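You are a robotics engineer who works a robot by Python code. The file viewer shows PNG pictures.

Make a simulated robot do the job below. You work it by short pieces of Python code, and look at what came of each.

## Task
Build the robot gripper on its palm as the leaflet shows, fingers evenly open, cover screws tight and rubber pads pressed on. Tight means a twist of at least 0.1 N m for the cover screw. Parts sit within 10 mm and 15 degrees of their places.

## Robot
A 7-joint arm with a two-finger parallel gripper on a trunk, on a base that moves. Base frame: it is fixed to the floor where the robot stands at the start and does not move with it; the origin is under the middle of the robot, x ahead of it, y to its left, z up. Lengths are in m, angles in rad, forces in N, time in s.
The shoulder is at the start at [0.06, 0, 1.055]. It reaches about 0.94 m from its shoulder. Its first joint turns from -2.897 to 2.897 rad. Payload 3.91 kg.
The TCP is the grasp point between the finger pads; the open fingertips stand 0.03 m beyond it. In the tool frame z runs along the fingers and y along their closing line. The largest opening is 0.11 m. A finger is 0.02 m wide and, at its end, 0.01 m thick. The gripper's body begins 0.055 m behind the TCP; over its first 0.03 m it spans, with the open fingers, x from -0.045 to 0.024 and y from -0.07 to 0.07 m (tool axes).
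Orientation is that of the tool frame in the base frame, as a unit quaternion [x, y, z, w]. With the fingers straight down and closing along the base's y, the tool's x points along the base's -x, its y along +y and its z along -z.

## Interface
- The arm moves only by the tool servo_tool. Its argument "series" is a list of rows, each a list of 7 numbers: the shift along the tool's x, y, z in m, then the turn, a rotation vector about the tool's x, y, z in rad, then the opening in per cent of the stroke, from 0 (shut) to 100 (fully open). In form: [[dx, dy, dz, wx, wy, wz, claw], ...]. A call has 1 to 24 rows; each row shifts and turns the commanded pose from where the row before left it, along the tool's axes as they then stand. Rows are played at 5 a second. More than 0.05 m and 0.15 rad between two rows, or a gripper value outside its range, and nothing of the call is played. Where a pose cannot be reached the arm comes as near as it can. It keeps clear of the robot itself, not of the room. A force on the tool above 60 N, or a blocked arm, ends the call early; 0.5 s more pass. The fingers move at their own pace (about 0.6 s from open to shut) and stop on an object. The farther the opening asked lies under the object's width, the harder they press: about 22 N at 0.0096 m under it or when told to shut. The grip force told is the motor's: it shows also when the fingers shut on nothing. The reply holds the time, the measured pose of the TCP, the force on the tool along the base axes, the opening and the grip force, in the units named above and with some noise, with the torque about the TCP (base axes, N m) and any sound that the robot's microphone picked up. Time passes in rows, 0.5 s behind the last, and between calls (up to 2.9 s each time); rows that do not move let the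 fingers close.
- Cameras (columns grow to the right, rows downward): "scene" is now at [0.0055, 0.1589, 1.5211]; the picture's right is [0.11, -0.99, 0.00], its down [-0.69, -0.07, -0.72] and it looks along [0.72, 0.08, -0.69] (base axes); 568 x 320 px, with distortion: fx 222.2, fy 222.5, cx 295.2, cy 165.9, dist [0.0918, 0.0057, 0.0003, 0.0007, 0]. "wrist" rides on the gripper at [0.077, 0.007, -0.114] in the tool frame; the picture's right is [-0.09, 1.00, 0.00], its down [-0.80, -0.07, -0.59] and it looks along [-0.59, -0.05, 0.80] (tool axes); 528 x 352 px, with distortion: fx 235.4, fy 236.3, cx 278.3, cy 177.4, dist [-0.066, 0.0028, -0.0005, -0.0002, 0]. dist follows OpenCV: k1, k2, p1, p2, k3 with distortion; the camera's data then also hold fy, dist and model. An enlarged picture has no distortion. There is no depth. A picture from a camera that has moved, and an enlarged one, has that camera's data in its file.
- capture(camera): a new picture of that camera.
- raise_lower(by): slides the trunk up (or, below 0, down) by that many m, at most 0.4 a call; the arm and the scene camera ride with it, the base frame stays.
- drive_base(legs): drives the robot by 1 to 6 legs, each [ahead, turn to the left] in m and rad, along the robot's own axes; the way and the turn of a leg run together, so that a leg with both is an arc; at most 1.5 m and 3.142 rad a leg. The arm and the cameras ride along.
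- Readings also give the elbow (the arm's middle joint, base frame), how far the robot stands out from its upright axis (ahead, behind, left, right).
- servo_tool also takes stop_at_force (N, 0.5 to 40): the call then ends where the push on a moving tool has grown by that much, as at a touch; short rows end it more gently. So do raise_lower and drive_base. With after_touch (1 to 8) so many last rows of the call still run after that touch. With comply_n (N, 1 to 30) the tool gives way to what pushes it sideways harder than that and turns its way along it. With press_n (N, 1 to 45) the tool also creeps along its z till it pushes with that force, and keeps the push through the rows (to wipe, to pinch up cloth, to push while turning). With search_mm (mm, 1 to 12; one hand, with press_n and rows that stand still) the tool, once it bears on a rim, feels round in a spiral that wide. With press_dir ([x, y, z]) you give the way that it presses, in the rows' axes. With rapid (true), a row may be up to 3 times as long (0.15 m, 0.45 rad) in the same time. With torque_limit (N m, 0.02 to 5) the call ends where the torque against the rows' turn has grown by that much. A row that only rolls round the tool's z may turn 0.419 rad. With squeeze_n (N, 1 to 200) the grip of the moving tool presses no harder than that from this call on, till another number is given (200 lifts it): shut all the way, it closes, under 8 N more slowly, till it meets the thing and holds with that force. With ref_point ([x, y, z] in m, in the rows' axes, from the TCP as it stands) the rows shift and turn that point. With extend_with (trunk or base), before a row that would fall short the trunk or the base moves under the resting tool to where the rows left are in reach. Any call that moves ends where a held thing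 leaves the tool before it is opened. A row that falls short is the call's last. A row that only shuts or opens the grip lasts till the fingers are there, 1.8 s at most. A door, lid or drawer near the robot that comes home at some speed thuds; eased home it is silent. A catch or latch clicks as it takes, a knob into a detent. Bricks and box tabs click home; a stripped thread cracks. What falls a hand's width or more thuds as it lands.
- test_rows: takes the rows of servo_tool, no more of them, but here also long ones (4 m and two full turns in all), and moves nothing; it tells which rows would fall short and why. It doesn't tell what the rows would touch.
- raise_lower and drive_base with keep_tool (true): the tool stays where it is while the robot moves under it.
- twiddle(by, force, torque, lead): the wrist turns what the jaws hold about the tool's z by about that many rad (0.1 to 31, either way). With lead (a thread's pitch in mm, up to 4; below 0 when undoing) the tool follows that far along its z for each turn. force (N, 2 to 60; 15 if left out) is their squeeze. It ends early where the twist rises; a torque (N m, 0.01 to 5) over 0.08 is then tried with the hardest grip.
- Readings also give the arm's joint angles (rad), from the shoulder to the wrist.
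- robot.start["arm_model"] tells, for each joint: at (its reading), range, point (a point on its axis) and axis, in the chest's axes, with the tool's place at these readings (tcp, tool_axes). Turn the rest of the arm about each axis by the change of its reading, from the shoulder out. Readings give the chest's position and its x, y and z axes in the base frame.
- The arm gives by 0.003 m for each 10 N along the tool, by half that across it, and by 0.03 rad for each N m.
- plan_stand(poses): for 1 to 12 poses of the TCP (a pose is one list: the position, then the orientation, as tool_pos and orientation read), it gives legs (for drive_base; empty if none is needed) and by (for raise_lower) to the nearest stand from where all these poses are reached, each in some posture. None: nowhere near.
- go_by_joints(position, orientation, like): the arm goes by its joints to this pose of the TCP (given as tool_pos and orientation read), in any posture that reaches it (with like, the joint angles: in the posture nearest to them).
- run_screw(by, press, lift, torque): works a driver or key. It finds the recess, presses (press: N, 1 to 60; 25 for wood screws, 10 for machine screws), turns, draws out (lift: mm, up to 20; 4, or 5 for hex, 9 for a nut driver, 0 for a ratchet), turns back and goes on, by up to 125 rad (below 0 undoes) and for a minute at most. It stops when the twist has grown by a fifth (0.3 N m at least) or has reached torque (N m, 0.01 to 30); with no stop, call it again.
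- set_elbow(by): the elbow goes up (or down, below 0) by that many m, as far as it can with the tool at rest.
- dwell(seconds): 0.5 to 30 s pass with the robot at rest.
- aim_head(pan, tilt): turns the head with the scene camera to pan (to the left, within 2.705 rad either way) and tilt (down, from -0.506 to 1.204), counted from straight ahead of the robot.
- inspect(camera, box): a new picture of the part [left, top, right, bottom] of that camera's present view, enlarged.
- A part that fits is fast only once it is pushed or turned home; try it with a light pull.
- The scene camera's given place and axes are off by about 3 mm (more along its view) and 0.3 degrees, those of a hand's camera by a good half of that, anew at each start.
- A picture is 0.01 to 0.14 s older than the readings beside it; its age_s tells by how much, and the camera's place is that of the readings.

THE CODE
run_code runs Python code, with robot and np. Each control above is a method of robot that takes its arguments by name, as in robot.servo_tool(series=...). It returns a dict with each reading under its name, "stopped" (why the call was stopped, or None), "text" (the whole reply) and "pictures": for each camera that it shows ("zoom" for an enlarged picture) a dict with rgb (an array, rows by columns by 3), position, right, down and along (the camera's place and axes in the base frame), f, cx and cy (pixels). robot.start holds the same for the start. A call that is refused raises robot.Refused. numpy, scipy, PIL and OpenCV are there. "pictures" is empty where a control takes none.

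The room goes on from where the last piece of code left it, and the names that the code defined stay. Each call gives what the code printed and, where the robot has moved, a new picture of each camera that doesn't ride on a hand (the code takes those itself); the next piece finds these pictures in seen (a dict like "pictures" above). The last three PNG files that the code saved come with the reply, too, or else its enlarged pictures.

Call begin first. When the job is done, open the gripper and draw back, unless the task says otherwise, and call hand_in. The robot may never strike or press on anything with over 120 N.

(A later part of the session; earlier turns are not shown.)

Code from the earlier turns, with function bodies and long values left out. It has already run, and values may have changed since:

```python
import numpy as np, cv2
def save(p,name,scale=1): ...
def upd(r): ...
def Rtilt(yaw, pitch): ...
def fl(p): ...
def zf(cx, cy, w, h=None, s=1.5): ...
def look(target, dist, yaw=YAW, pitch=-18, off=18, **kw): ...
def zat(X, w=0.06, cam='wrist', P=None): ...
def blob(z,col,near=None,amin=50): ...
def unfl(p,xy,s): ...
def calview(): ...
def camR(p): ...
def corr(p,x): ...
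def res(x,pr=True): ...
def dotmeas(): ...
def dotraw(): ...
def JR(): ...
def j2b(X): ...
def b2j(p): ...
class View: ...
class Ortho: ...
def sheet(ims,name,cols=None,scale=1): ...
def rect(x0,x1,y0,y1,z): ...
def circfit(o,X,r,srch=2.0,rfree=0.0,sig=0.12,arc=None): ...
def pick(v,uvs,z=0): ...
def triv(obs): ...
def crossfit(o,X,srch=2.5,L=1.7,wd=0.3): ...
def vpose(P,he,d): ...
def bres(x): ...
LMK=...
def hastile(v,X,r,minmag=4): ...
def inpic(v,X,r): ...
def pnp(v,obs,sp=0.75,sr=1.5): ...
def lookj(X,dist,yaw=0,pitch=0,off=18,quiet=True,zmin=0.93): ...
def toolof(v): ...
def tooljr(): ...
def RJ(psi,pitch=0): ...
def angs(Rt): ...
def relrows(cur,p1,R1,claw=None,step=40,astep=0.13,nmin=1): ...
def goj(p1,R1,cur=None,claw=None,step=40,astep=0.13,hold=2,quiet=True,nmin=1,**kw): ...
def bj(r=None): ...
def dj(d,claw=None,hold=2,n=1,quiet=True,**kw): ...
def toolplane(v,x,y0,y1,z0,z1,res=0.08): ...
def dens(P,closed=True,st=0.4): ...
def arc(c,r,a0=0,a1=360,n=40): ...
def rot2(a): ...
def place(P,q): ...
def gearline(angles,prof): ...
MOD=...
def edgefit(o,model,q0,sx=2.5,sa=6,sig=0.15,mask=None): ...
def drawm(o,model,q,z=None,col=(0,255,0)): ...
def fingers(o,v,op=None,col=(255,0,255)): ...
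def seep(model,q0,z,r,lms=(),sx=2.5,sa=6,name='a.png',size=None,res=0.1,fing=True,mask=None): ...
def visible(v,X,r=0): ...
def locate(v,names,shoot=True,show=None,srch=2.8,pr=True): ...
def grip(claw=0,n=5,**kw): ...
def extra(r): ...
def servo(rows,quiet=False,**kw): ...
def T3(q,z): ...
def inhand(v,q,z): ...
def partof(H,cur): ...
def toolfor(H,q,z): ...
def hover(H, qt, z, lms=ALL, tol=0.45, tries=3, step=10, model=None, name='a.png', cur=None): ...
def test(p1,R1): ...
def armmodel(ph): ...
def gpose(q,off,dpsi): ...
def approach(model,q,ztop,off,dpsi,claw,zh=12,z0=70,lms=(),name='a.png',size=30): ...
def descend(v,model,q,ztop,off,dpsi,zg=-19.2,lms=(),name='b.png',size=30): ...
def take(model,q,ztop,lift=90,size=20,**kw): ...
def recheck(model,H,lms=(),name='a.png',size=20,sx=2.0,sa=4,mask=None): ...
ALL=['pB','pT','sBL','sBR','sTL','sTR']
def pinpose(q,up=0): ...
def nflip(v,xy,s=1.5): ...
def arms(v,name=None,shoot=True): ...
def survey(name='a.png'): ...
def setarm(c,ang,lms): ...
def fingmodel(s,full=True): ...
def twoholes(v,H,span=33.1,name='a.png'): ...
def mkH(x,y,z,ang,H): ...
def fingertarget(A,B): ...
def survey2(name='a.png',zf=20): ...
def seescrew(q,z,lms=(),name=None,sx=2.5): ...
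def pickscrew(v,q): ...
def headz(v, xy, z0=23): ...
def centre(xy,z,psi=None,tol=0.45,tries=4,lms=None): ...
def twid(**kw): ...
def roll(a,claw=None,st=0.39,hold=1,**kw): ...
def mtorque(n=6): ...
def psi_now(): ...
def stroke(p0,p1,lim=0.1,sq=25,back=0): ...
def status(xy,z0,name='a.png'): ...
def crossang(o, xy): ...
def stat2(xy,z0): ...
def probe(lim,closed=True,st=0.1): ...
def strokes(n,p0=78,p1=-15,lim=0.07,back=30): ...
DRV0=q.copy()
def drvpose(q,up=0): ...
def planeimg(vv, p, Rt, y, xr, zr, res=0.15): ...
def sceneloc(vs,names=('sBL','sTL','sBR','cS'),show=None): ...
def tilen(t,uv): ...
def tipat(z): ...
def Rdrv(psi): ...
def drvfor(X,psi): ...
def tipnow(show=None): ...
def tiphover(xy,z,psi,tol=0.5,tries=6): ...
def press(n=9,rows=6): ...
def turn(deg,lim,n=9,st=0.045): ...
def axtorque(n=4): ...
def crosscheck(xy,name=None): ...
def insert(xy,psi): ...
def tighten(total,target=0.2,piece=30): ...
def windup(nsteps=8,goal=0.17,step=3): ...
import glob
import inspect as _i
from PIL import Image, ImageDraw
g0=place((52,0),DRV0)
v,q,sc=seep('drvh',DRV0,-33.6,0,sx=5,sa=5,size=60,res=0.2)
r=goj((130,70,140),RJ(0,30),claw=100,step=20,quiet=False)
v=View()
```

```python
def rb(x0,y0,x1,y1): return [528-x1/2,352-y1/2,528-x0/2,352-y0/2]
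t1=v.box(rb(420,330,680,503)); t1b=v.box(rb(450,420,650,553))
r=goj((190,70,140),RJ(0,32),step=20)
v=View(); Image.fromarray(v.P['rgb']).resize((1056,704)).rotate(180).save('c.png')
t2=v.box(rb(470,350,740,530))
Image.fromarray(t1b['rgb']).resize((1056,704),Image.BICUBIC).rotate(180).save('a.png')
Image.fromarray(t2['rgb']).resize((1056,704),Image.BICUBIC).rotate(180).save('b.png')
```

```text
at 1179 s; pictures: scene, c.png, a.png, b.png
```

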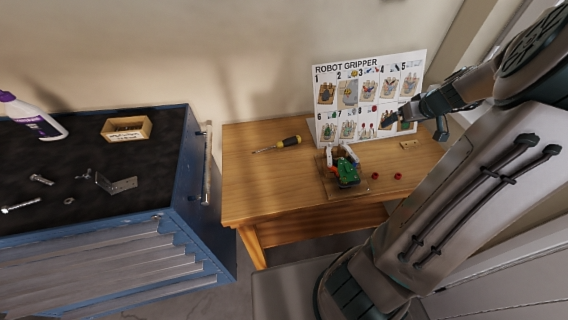

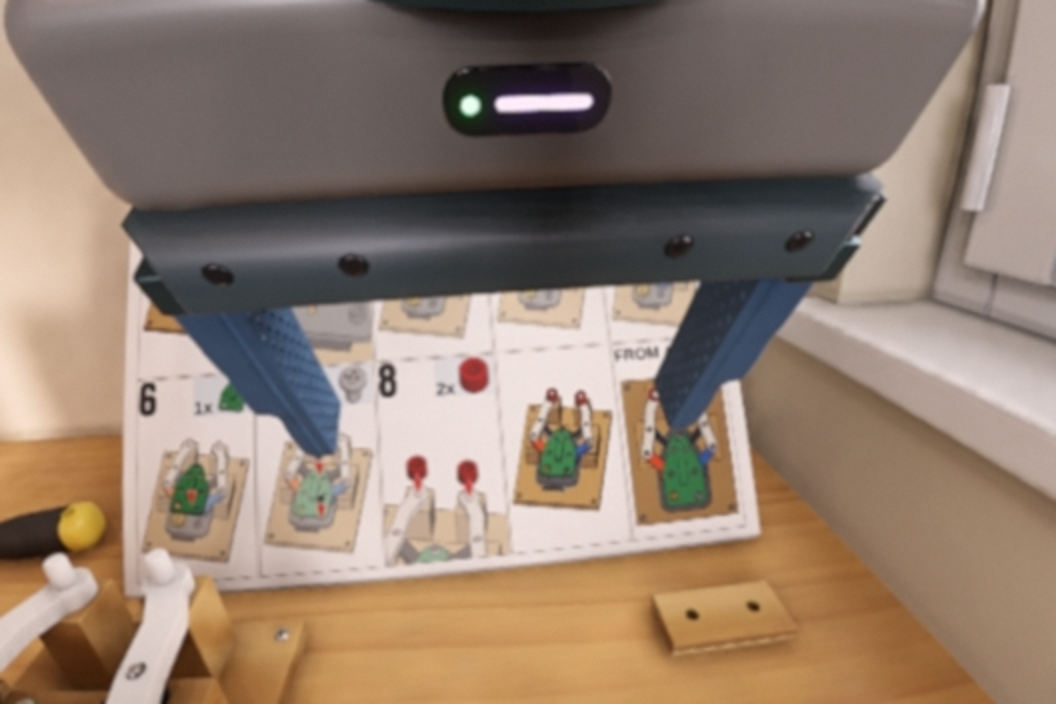

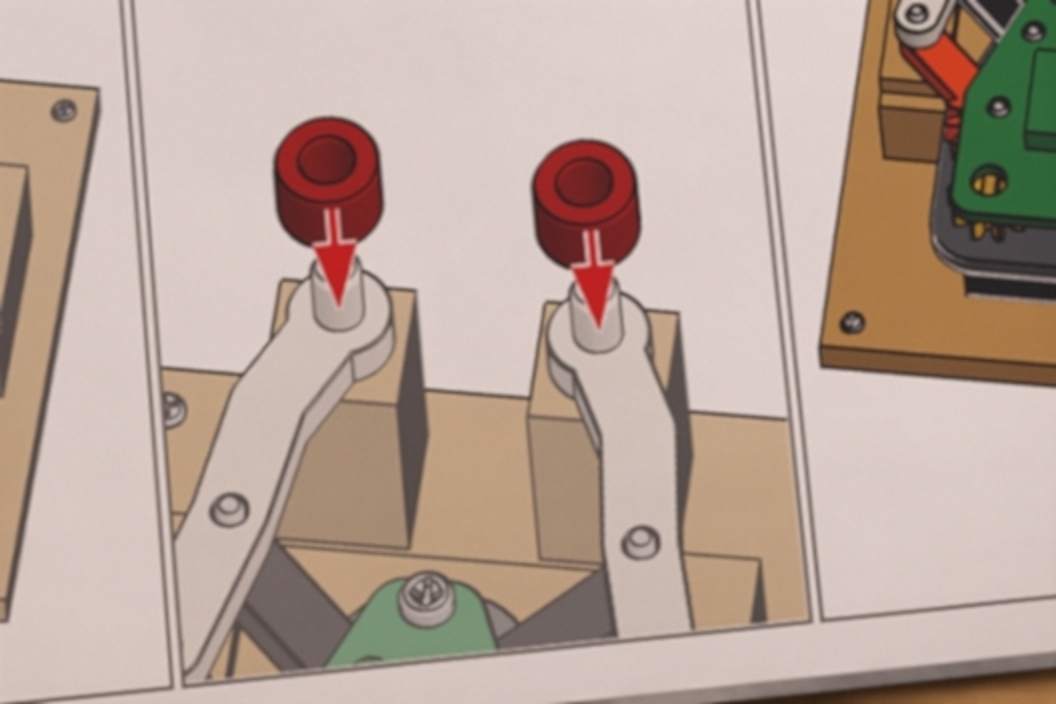

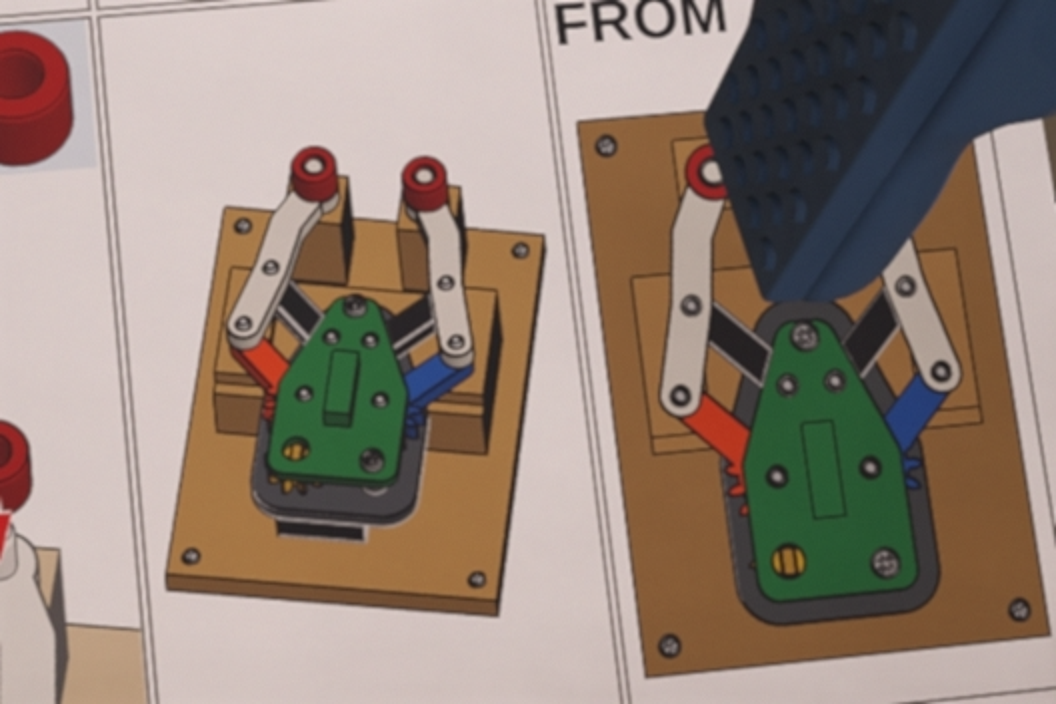

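```python
MOD['pad']=[arc((0,0),5.25,n=60),arc((0,0),10.0,20,160,n=40)]
r=goj((114.4,-4.9,90),0,claw=36,step=20,quiet=False)
r=goj((114.4,-4.9,12),0,step=12,stop_at_force=6,quiet=False)
v,q,sc=seep('pad',(114.4,-4.9,0),-34,0,sx=3.5,sa=0,size=30,res=0.06)
o=v.ortho((q[0],q[1],-34),30,30,0.05); print(circfit(o,np.r_[q[:2],-34],5.25,1,0.7)); print(circfit(o,np.r_[q[:2],-34],10,1,0.7,arc=(20,160)))
save(o.gain().im,'b.png')
```

```text
t1181 J [111.3  -4.1  90.4] [-0.05  0.21 -0.24] F [-0.6 -0.3 -0.2] T [ 0.02 -0.01  0.01] op 40.1 gf 0.2 stop: None []
t1184 J [116.6  -4.7  12.2] [-0.05 -0.47 -0.08] F [0.6 0.2 0. ] T [-0.01  0.05 -0.01] op 40.1 gf 0.0 stop: None []
pad [114.3   -5.65   0.  ] score 7.7 tool [116.01  -5.42  12.  ] [-0.03 -0.34  0.01]
(array([114.36,  -5.55, -34.  ]), np.float64(5.629999999999996), np.float64(9.110243455318177))
(array([114.32,  -5.79, -34.  ]), np.float64(10.259999999999998), np.float64(11.218555859791646))
at 1184 s; pictures: scene, a.png, b.png
```

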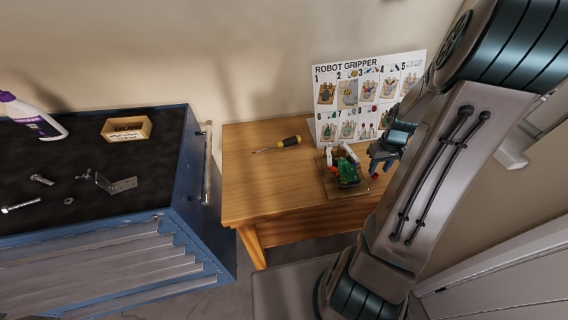

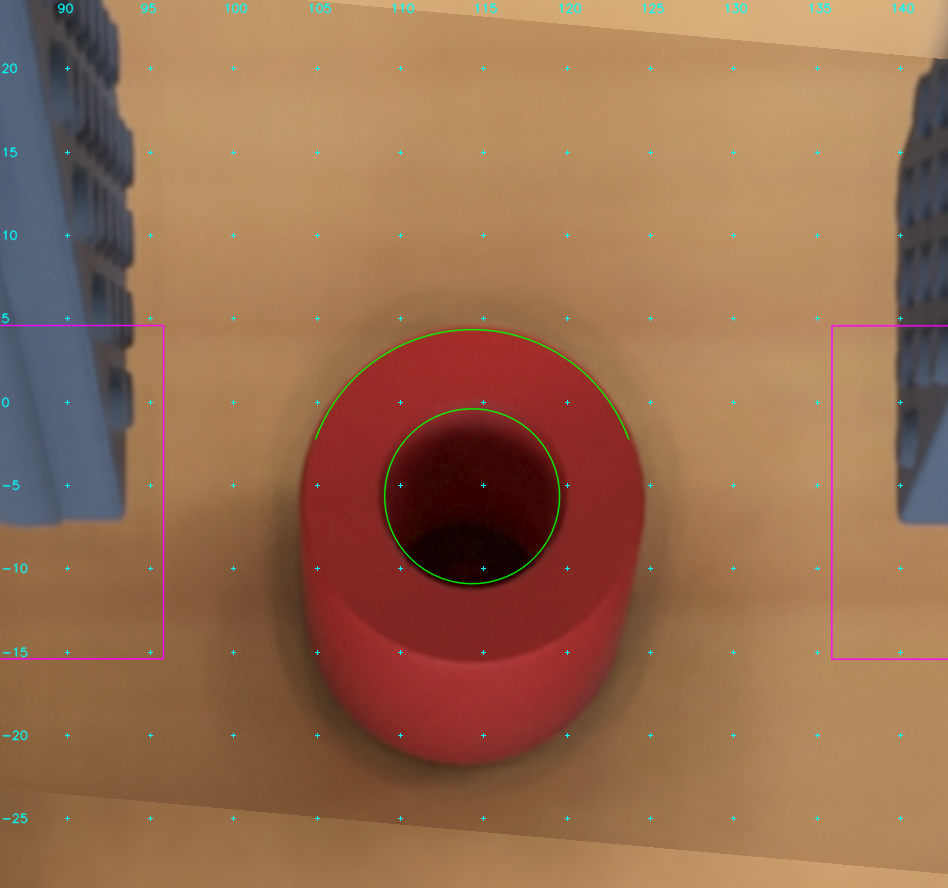

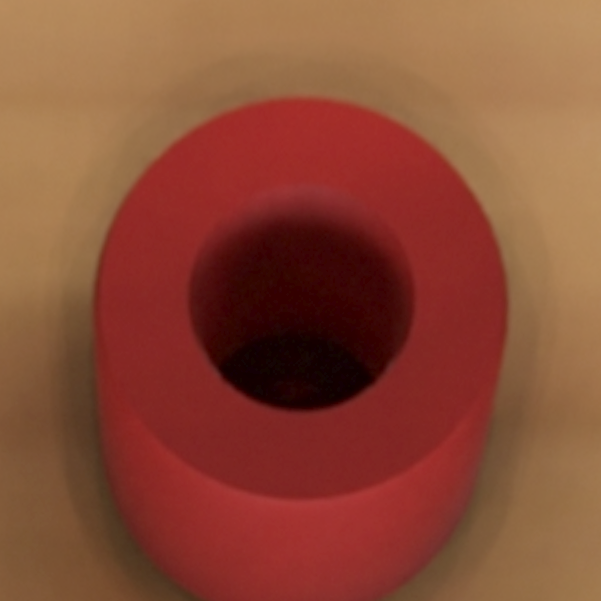

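```python
MOD['pad']=[arc((0,0),5.6,n=60),arc((0,0),10.15,n=80)]
r=goj((q[0],q[1],-17),0,toolof(v),step=4,stop_at_force=4,quiet=False)
v,q,sc=seep('pad',q,-34,0,sx=3,sa=0,size=30,res=0.06,name=None); print('in tool',inhand(v,q,-34)[0].round(2))
p,Rt=toolof(v)
if np.linalg.norm(p[:2]-q[:2])>1.2:
    r=goj((q[0],q[1],-17),0,toolof(v),step=4,stop_at_force=4,quiet=False)
    v,q,sc=seep('pad',q,-34,0,sx=3,sa=0,size=30,res=0.06,name=None); print('in tool',inhand(v,q,-34)[0].round(2))
grip(0,6)
v,q,sc=seep('pad',q,-34,0,sx=3,sa=0,size=20,res=0.05,name='a.png'); HP=inhand(v,q,-34); print('in tool',HP[0].round(2))
```

```text
t1186 J [114.4  -2.8 -16.7] [-0.05  0.22 -0.13] F [-0.3 -0.1  0.7] T [0.01 0.01 0.01] op 40.1 gf 0.1 stop: None []
pad [113.6   -4.75   0.  ] score 8.1 tool [113.6   -2.71 -17.47] [-0.01  0.09 -0.07]
in tool [ 2.01  0.02 16.54]
t1187 J [115.   -5.5 -16.3] [-0.05  0.22 -0.13] F [-0.1  0.7 -0.1] T [-0.01 -0.02 -0.01] op 40.1 gf 0.0 stop: None []
pad [114.9  -6.    0. ] score 8.5 tool [114.5   -6.06 -17.  ] [-0.01  0.1  -0.17]
in tool [-0.12 -0.36 17.  ]
t1189 J [115.   -5.5 -16.4] [-0.05  0.22 -0.13] F [-0.4  1.5 -0.4] T [-0.04  0.02  0.02] op 19.9 gf 22.3 stop: None []
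  >> mean force: [0.02, 0.09, 0.03]
pad [114.55  -5.7    0.  ] score 8.2 tool [114.5   -6.06 -17.1 ] [-0.01  0.1  -0.17]
in tool [-0.42 -0.02 16.9 ]
at 1189 s; pictures: scene, a.png
```

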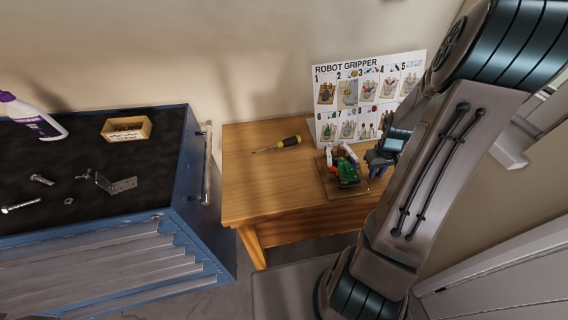

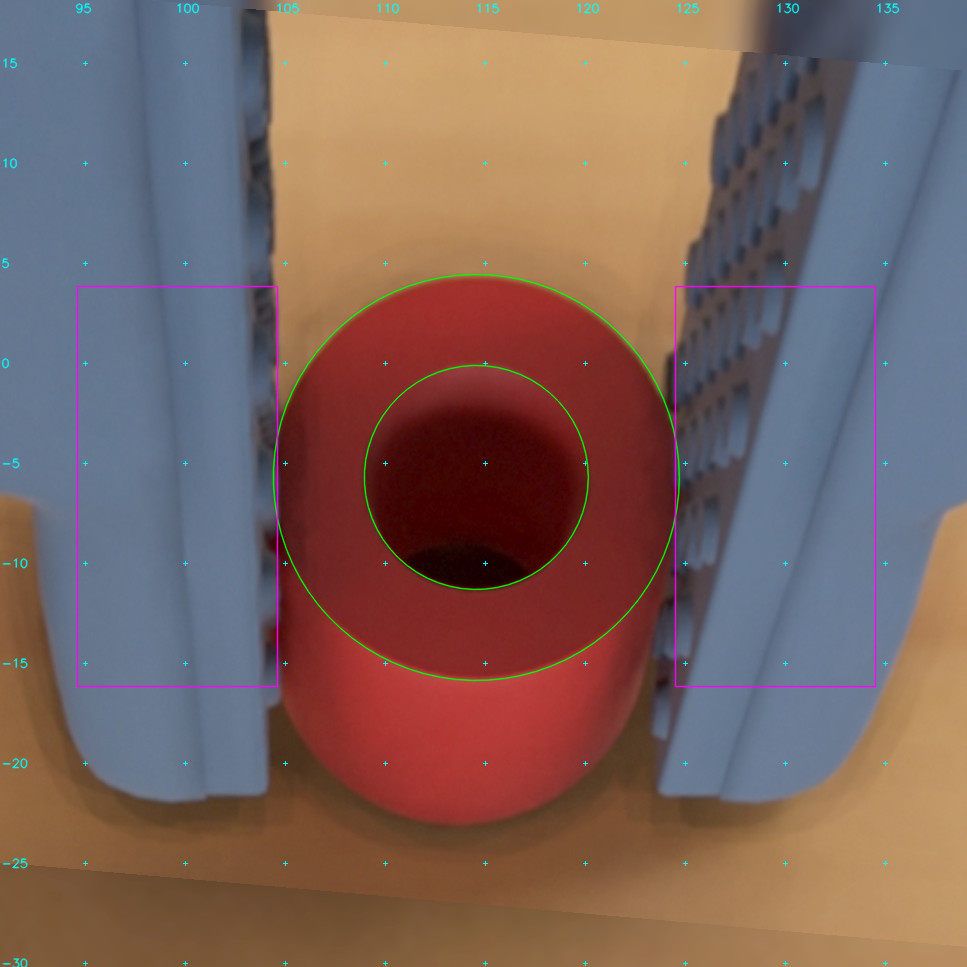

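```python
HP=(HP[0]+np.array([0,0,0.3]),HP[1])
dj((0,0,15),n=3); dj((0,0,105),n=4,quiet=False)
print({k:(np.round(v_[0],1).tolist(),v_[1],v_[2]) for k,v_ in LMK.items()},ALL)
print([(m.mean(0).round(1),len(m)) for m in MOD['fL']])
r=goj((-26,135,100),0,step=20,quiet=False)
v=View(); locate(v,['sTL','sTR','lL','lR','pT']); Image.fromarray(v.P['rgb']).resize((1056,704)).rotate(180).save('b.png')
v.cover(rect(-50,45,55,125,20),4); v.around((-26,112.5,30),16)
o=v.ortho((-10,92,20),110,90,0.1); save(o.gain().grid(5).im,'a.png')
```

```text
t1192 J [112.5  -5.1 102.6] [ 0.06 -0.22  0.13] F [ 0.5 -0.2  0.1] T [ 0.01  0.03 -0.02] op 19.9 gf 21.8 stop: None []
{'red': ([-49.3, 31.8, 0.0], 'c', 6.4), 'blue': ([49.3, 31.8, 0.0], 'c', 6.4), 'gL': ([-17.5, 0.0, 16.4], 'c', 1.8), 'gR': ([17.5, 0.0, 16.4], 'c', 1.8), 'lL': ([-9.0, 32.0, 16.4], 'c', 1.8), 'lR': ([9.0, 32.0, 16.4], 'c', 1.8), 'pT': ([0.1, 49.0, 10.3], 'c', 6.05), 'pB': ([18.1, -34.0, 10.3], 'c', 6.05), 'sTL': ([-65.0, 125.0, -35.9], 'x', 3), 'sTR': ([65.0, 125.0, -35.9], 'x', 3), 'sBL': ([-65.0, -55.0, -35.9], 'x', 3), 'sBR': ([65.0, -55.0, -35.9], 'x', 3), 'cS': ([-17.2, -29.6, 15.5], 'c', 5.9), 'cB': ([18.4, -33.5, 15.5], 'c', 3.7), 'cT': ([-0.1, 49.4, 15.5], 'c', 3.7), 'cgL': ([-17.3, 0.4, 15.5], 'c', 3.7), 'cgR': ([17.7, 0.5, 15.5], 'c', 3.7)} ['pB', 'pT', 'sBL', 'sBR', 'sTL', 'sTR']
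[(array([-1.2,  0. ]), 22), (array([ 0.1, -0. ]), 40), (array([33.2, -0. ]), 40), (array([46.,  9.]), 2), (array([46. , -6.4]), 2), (array([68. ,  8.8]), 2), (array([68. , -6.9]), 2), (array([89. , -2.2]), 40)]
t1194 J [-23.1 134.6 103.6] [-0.05  0.34 -0.02] F [-0.6 -0.1  0.5] T [ 0.    0.01 -0.01] op 19.9 gf 22.0 stop: None []
pose corr [-0.1  0.4  0.2  0.5 -0.   0.5] res sTL 0.01 sTR 0.02
at 1194 s; pictures: scene, b.png, a.png
```

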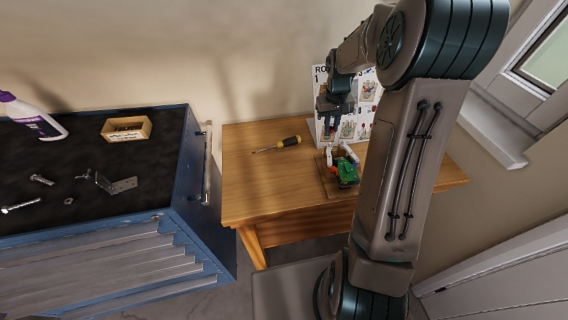

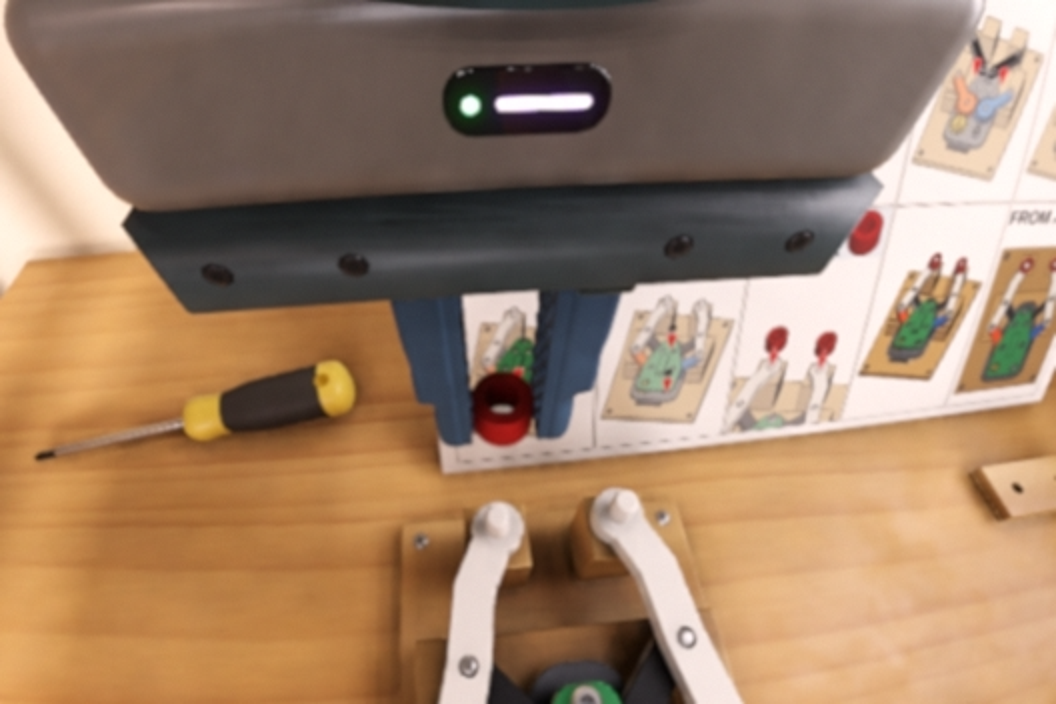

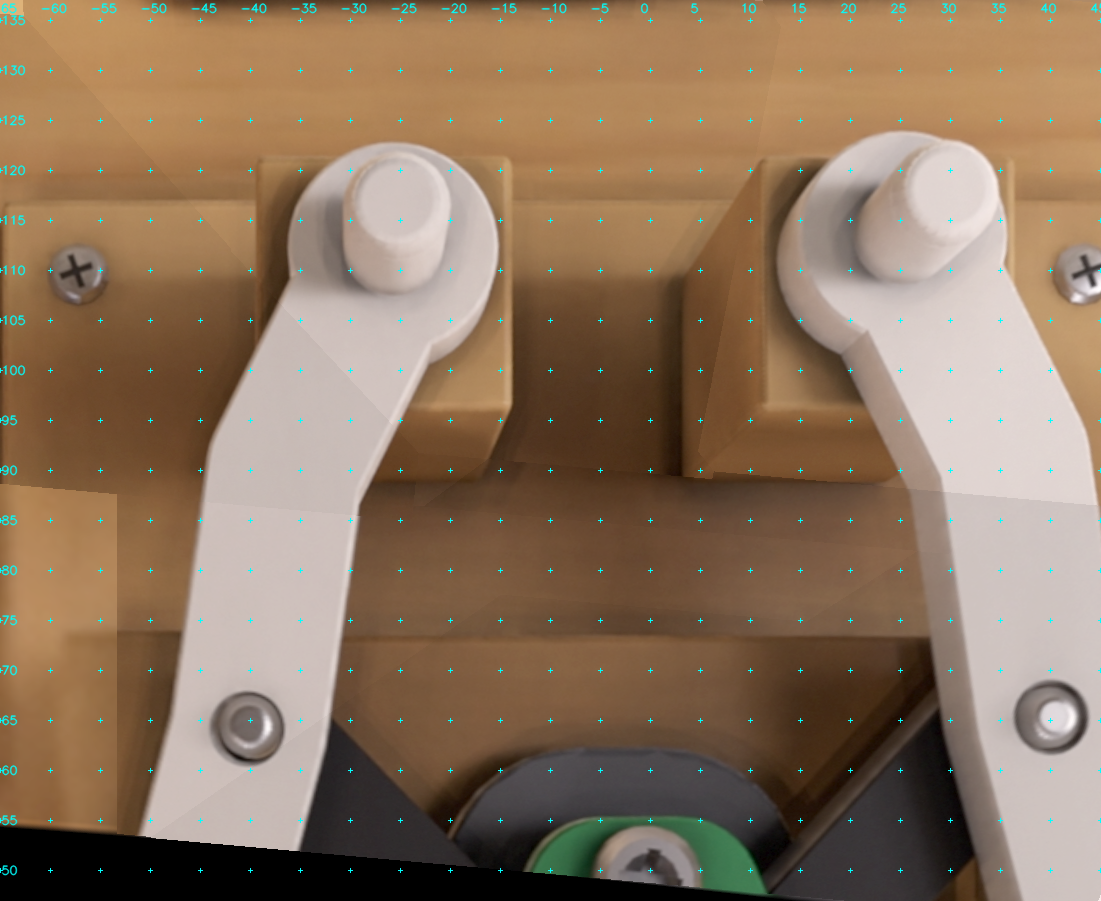

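```python
def fitc(v,X,r,srch=1.5,rf=0.5,a=None):
    v.around(X,r+2); o=v.ortho(X,2*r+2*srch+4,None,0.05); c,R,s=circfit(o,X,r,srch,rf,arc=a); return c,R,s
res={}
for n,X,r_,a in [('dL',(-25.7,112.4,20),10.4,(-20,190)),('dR',(25.3,113.5,20),10.4,(70,190)),('bL',(-25.7,112.4,20),4.9,(190,350)),('bR',(25.3,113.5,20),4.9,(150,300)),('mL',(-40.3,64.3,20),3.5,None),('mR',(40.1,65.3,20),3.5,None),('tL',(-25.7,112.4,35),4.3,None),('tR',(25.3,113.5,35),4.3,None)]:
    res[n]=fitc(v,np.array(X,float),r_,a=a); print(n,res[n][0].round(2),round(res[n][1],2),round(res[n][2],1))
print('cam',v.c.round(1))
```

```text
dL [-25.72 112.26  20.  ] 10.52 18.7
dR [ 25.26 112.88  20.  ] 10.98 13.6
bL [-25.64 113.06  20.  ] 5.08 9.3
bR [ 26.1 114.3  20. ] 5.2 7.8
mL [-40.36  64.18  20.  ] 3.76 20.9
mR [40.08 65.34 20.  ] 3.74 22.7
tL [-25.02 112.2   35.  ] 4.26 8.5
tR [ 25.48 113.48  35.  ] 4.36 10.6
cam [-30.9  57.1 217.2]
at 1194 s; pictures: 2791_zoom.png, 2792_zoom.png, 2793_zoom.png
```

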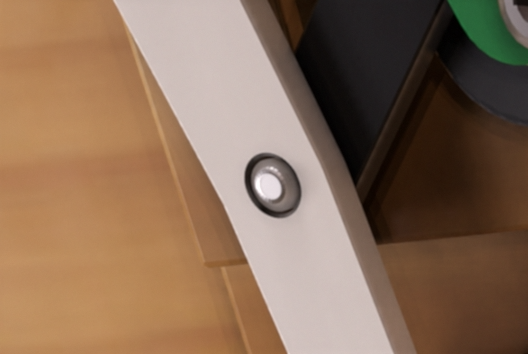

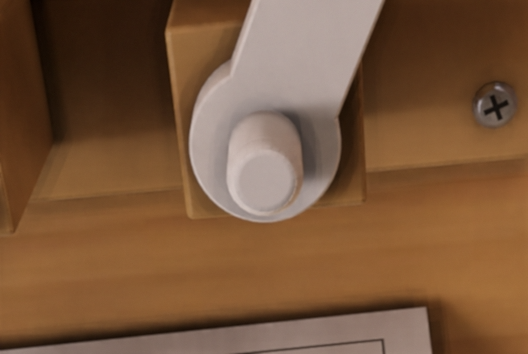

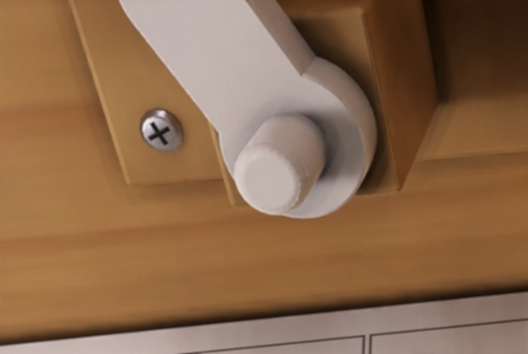

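```python
LMK['mL']=((-40.36,64.18,20),'c',3.75,0.07); LMK['mR']=((40.08,65.34,20),'c',3.75,0.07)
PL=np.array([-25.6,112.4,0]); PR=np.array([25.5,113.5,0]); LP=['mL','mR','sTL','sTR']
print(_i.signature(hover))
HP=(HP[0],RJ(0).T)
goj(*toolfor(HP,PL,62),step=10)
out=hover(HP,PL,54,LP,tol=0.45,tries=6)
v=View(); locate(v,LP); print(partof(HP,toolof(v)))
v.cover(rect(-48,-5,95,128,30)); o=v.ortho((-25.6,112,30),50,56,0.06); save(o.gain().im,'a.png')
s=View('scene'); uv=s.px(np.array([0,113,30.])); s.box([uv[0]-35,uv[1]-22,uv[0]+35,uv[1]+17.4]); Image.fromarray(s.tiles[-1]['rgb']).resize((1136,640),Image.BICUBIC).save('b.png')
```

```text
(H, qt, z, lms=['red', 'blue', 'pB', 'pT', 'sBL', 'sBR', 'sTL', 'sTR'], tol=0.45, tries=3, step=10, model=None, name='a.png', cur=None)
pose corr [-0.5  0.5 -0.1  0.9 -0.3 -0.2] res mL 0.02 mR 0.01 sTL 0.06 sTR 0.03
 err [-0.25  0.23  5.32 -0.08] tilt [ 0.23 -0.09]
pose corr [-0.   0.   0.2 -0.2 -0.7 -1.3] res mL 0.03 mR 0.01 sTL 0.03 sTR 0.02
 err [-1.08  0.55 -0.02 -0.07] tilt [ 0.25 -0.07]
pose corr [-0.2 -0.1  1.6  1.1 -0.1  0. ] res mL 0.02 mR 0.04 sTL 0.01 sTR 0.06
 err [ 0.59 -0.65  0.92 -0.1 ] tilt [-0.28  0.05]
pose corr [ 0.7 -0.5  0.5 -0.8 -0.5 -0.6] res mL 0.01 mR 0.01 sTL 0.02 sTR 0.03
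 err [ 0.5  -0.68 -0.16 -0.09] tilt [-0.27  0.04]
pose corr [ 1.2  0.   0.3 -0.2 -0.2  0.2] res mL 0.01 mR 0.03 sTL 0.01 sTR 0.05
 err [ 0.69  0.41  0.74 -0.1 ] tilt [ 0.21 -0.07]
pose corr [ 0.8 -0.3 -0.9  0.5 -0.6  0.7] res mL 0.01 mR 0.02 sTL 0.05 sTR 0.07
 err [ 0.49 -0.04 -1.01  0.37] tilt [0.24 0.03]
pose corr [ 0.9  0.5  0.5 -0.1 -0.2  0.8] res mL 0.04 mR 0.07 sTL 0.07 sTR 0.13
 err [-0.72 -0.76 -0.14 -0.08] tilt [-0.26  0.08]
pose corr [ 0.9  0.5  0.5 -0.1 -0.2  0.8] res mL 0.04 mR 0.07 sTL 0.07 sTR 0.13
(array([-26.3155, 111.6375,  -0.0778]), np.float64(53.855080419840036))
at 1200 s; pictures: scene, a.png, b.png
```

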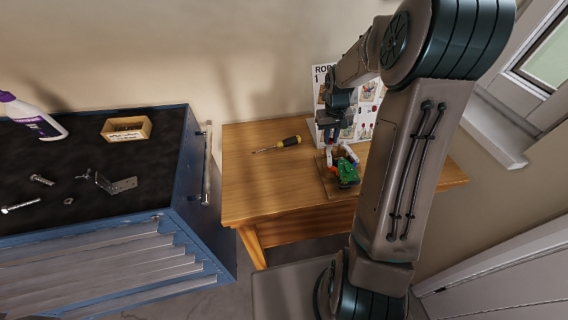

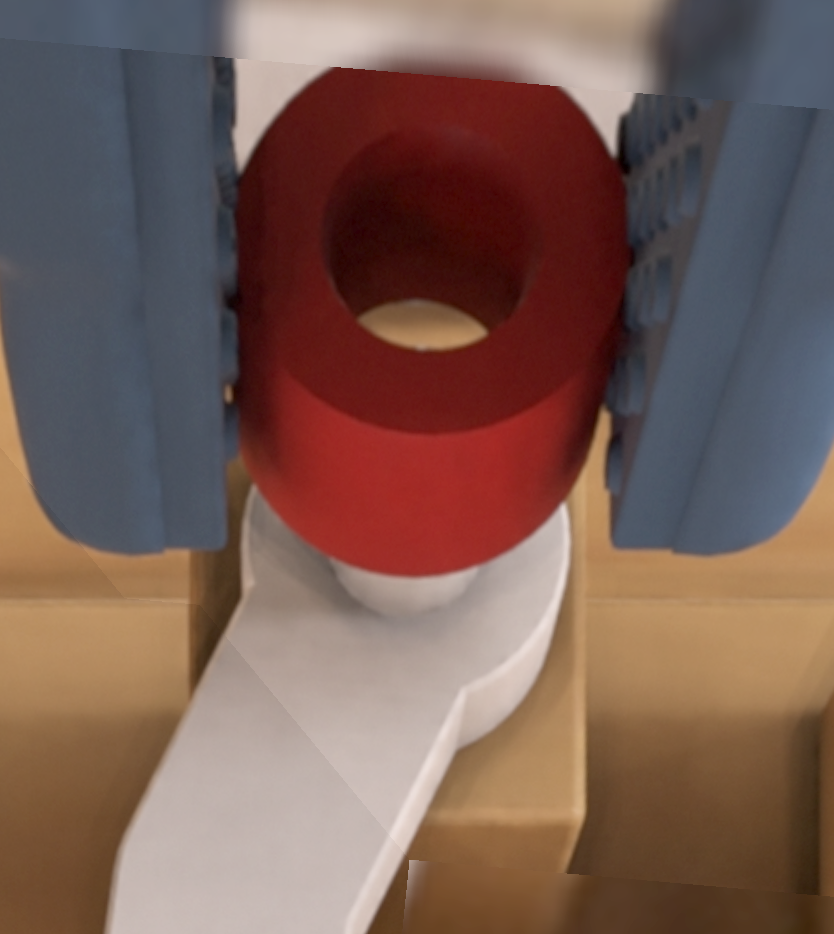

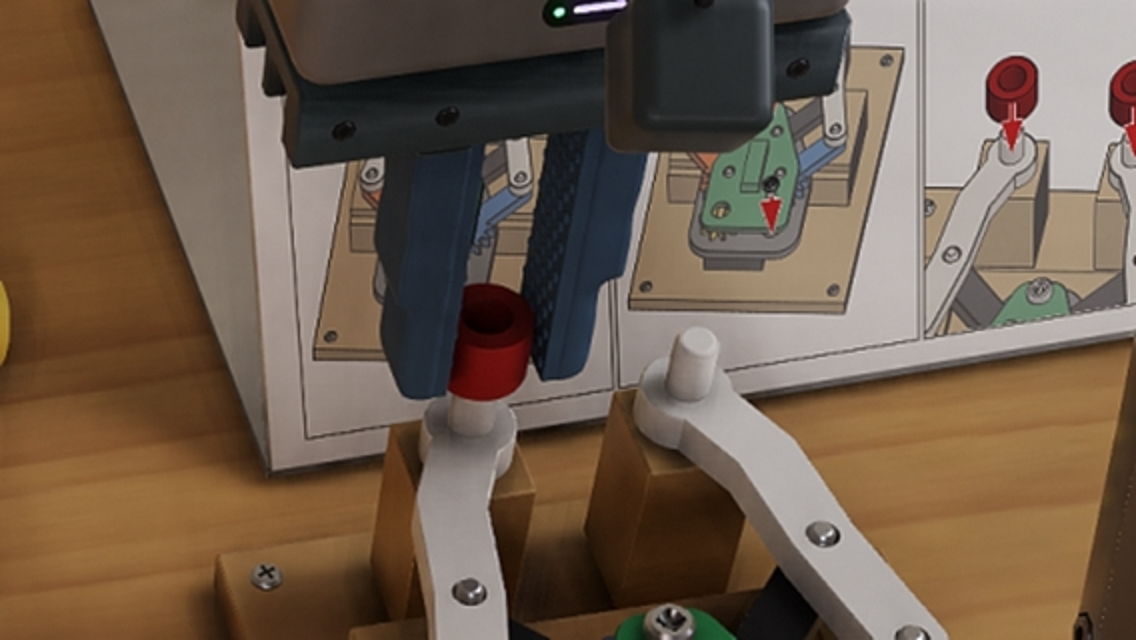

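```python
def padlook(P,a='a.png',b='b.png',lms=LP):
    v=View(); locate(v,lms); q,z=partof(HP,toolof(v)); print('  pad by hand',(q-P)[:2].round(2),'top z %.2f'%z)
    if a:
        v.cover(rect(P[0]-22,P[0]+22,92,134,30)); o=v.ortho((P[0],112,30),50,50,0.06); save(o.gain().im,a)
    if b:
        s=View('scene'); uv=s.px(np.array([0,113,30.])); s.box([uv[0]-35,uv[1]-22,uv[0]+35,uv[1]+17.4]); Image.fromarray(s.tiles[-1]['rgb']).resize((1136,640),Image.BICUBIC).save(b)
    return v,q,z
r=dj((0.5,0.5,-2),n=3,hold=1,stop_at_force=5,quiet=False)
v,q,z=padlook(PL,None,None); e=(q-PL)[:2]
r=dj((-e[0]*.3,-e[1]*.3,-12),n=20,hold=0,stop_at_force=5,quiet=False)
print(mtorque(3)); v,q,z=padlook(PL)
```

```text
t1201 J [-26.  112.3  67.8] [-0.05  0.22 -0.13] F [-0.4 -0.8  0.3] T [ 0.01 -0.02  0.03] op 19.9 gf 21.7 stop: None []
pose corr [ 0.8 -0.2 -0.8 -0.8  0.7 -0.9] res mL 0.03 mR 0.05 sTL 0.06 sTR 0.13
  pad by hand [-0.42  0.49] top z 51.40
t1205 J [-25.9 112.4  56.2] [-0.05  0.22 -0.13] F [-0.4 -0.4 -0.5] T [-0.01 -0.01  0.04] op 19.9 gf 22.1 stop: None []
(array([-0.012,  0.008, -0.01 ]), array([ 0. , -0.1,  0.2]))
pose corr [-0.3 -0.2  1.6  1.5 -3.9  1.4] res mL 0.46 mR 0.13 sTL 0.19
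  pad by hand [-0.41  0.3 ] top z 39.36
at 1207 s; pictures: scene, a.png, b.png
```

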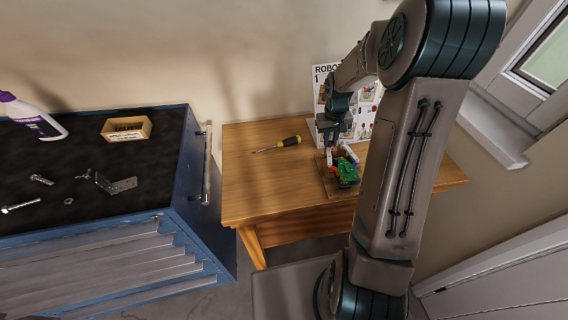

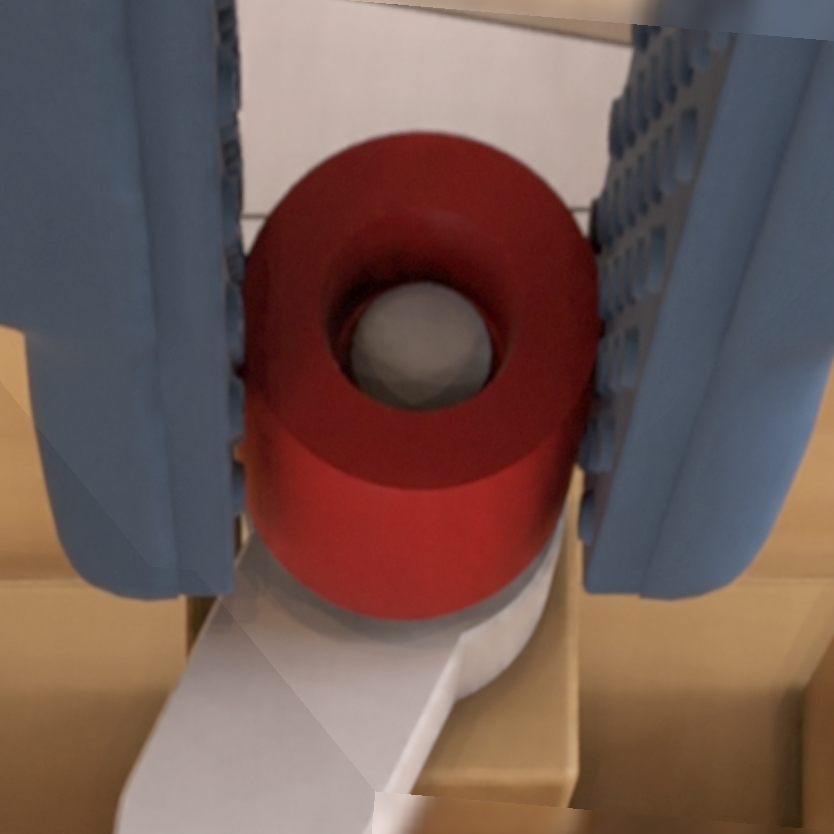

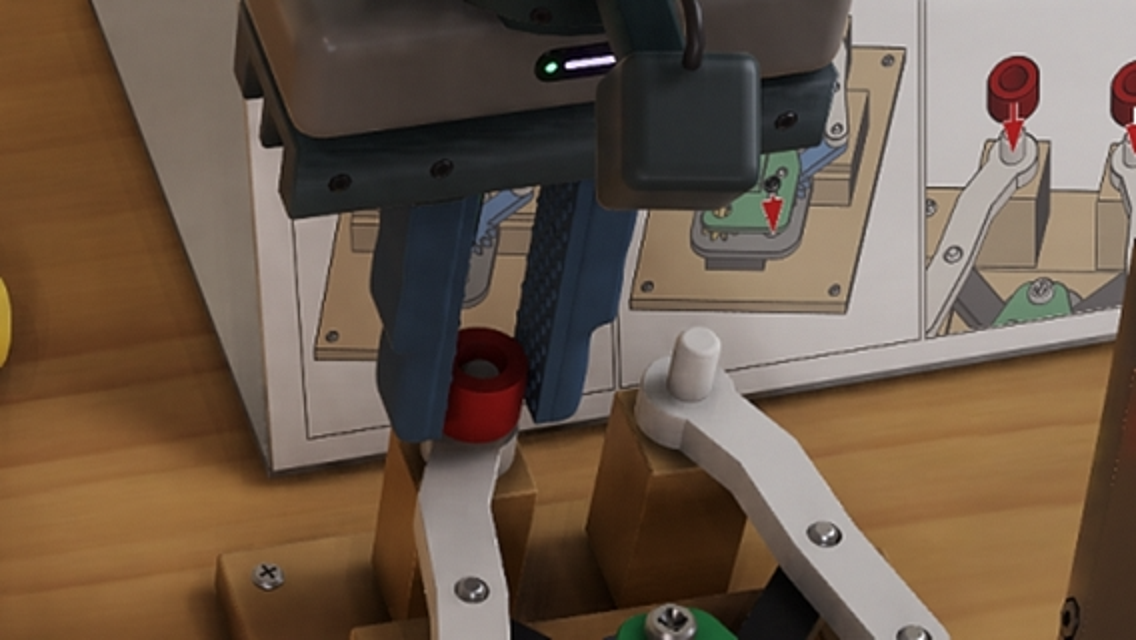

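```python
r=dj((0,0,-6),n=14,hold=0,stop_at_force=5,quiet=False)
print(mtorque(3)); v,q,z=padlook(PL,None,None,['mL','mR','sTL'])
for f in (10,16):
    r=servo([[0,0,0,0,0,0,0.]]*8,quiet=True,press_n=f); bj(r)
    v,q,z=padlook(PL,None,None,['mL','mR','sTL'])
v,q,z=padlook(PL,lms=['mL','mR','sTL'])
```

```text
>> heard: snap
t1210 J [-25.9 113.4  53.6] [-0.05  0.22 -0.13] F [-0.2  0.   0.3] T [-0.01  0.04  0.07] op 19.9 gf 22.1 stop: stopped in row 14: the force on the tool changed by as much as was asked; the commanded pose now lies on the row's line, as far along as the tool got [('heard', 'snap')]
(array([-0.012, -0.012,  0.01 ]), array([0. , 0.1, 0.4]))
pose corr [ 0.3 -0.9  0.1  1.8 -2.8  0.5] res mL 0.63 mR 0.08 sTL 0.22
  pad by hand [-0.21  0.45] top z 36.19
t1214 J [-25.7 113.5  53.5] [-0.05  0.22 -0.13] F [ 0.7 -1.1  9.4] T [-0.08  0.04  0.04] op 19.9 gf 21.8 stop: None []
pose corr [-0.2 -0.8  0.4  1.6 -4.6  0.1] res mL 0.66 mR 0.09 sTL 0.31
  pad by hand [-0.2   0.44] top z 36.35
t1215 J [-25.7 113.4  53.3] [-0.05  0.24  0.21] F [ 0.9  0.9 16. ] T [-0.03  0.01  0.02] op 19.9 gf 22.1 stop: None []
pose corr [ 0.3 -0.8  0.5  1.6 -5.1  0.4] res mL 0.65 mR 0.10 sTL 0.24
  pad by hand [-0.22  0.41] top z 36.11
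pose corr [ 0.3 -0.8  0.5  1.6 -5.1  0.4] res mL 0.65 mR 0.10 sTL 0.24
  pad by hand [-0.22  0.41] top z 36.11
at 1215 s; pictures: scene, a.png, b.png
```

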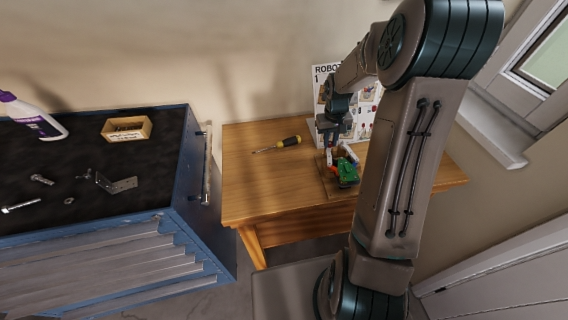

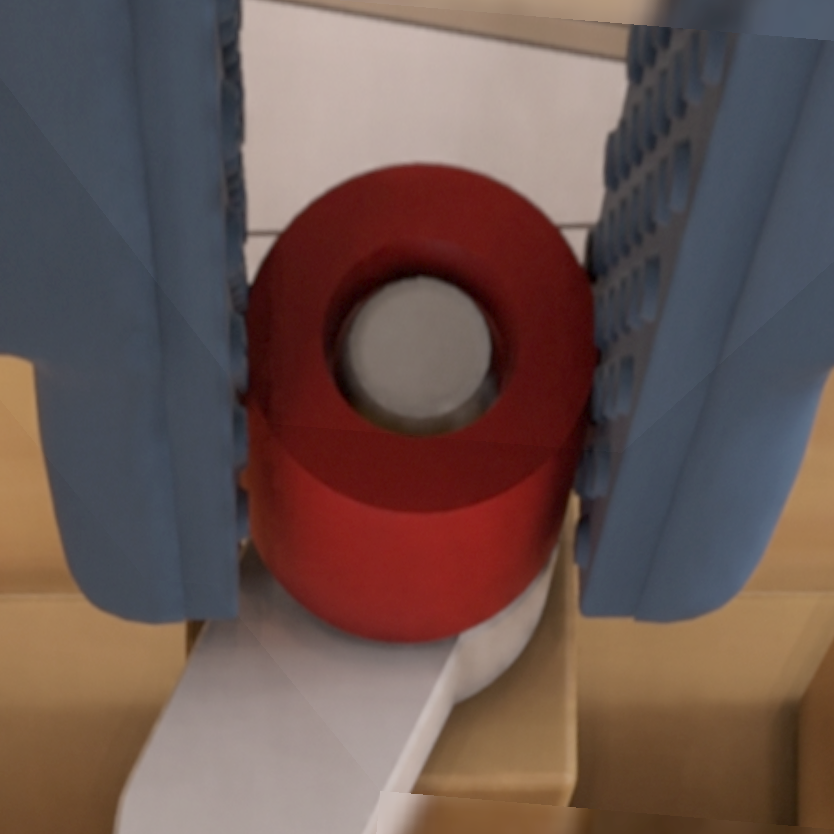

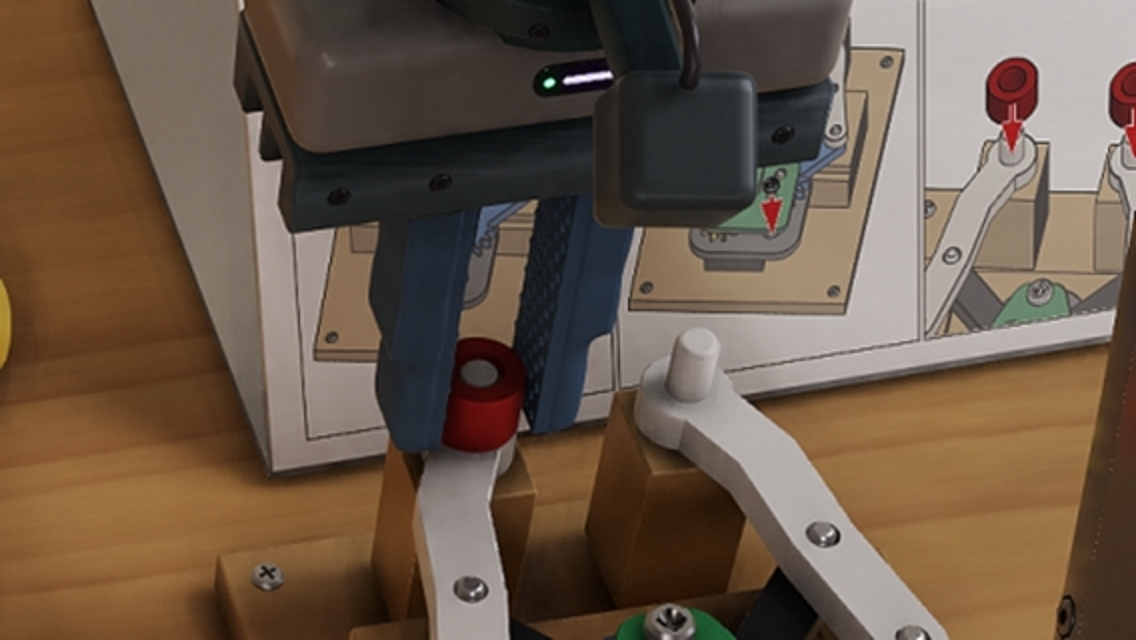

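```python
r=servo([[0,0,0,0,0,0,0.]]*6,quiet=True,press_n=2); bj(r)
r=servo([[0,0,0,0,0,0,c] for c in (14.,18.,21.,25.,25.,25.)],quiet=True); bj(r)
r=dj((0,0,22),n=6,quiet=False,stop_at_force=5); r=dj((0,0,30),n=2,quiet=False)
s=View('scene'); uv=s.px(np.array([0,113,30.])); s.box([uv[0]-35,uv[1]-22,uv[0]+35,uv[1]+17.4]); Image.fromarray(s.tiles[-1]['rgb']).resize((1136,640),Image.BICUBIC).save('b.png')
r=goj((191.4,-21.3,105),0,claw=36,step=20,quiet=False)
r=goj((191.4,-21.3,12),0,step=12,stop_at_force=6,quiet=False)
v,q,sc=seep('pad',(191.4,-21.3,0),-34,0,sx=3.5,sa=0,size=30,res=0.06)
```

```text
t1217 J [-25.8 113.5  53.4] [-0.05  0.11 -0.12] F [0.8 0.4 3.7] T [-0.02  0.    0.  ] op 19.9 gf 21.8 stop: None []
t1218 J [-24.7 113.7  51.8] [-0.05  0.11 -0.12] F [-0.1 -0.4 -0.1] T [-0.04  0.01  0.01] op 27.1 gf 0.1 stop: None []
t1220 J [-25.1 111.2  74.6] [-0.05  0.11 -0.12] F [ 0.5 -0.2  0. ] T [ 0.   -0.04  0.01] op 27.1 gf 0.1 stop: None []
t1221 J [-25.1 112.6 104.1] [-0.05  0.11 -0.12] F [0.  0.1 0.1] T [ 0.03 -0.    0.  ] op 27.1 gf 0.0 stop: None []
t1224 J [190.6 -22.9 106.1] [-0.05  0.11 -0.12] F [-0.5  0.2 -0.3] T [-0.05 -0.02  0.01] op 40.0 gf 0.0 stop: None []
t1228 J [190.8 -20.5  12.2] [-0.05  0.02  0.23] F [-0.8  1.  -0.5] T [-0.01 -0.03  0.02] op 40.0 gf 0.0 stop: None []
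pad [191.5 -21.8   0. ] score 8.4 tool [191.06 -22.05  11.19] [-0.05  0.04  0.2 ]
at 1229 s; pictures: scene, b.png, a.png
```

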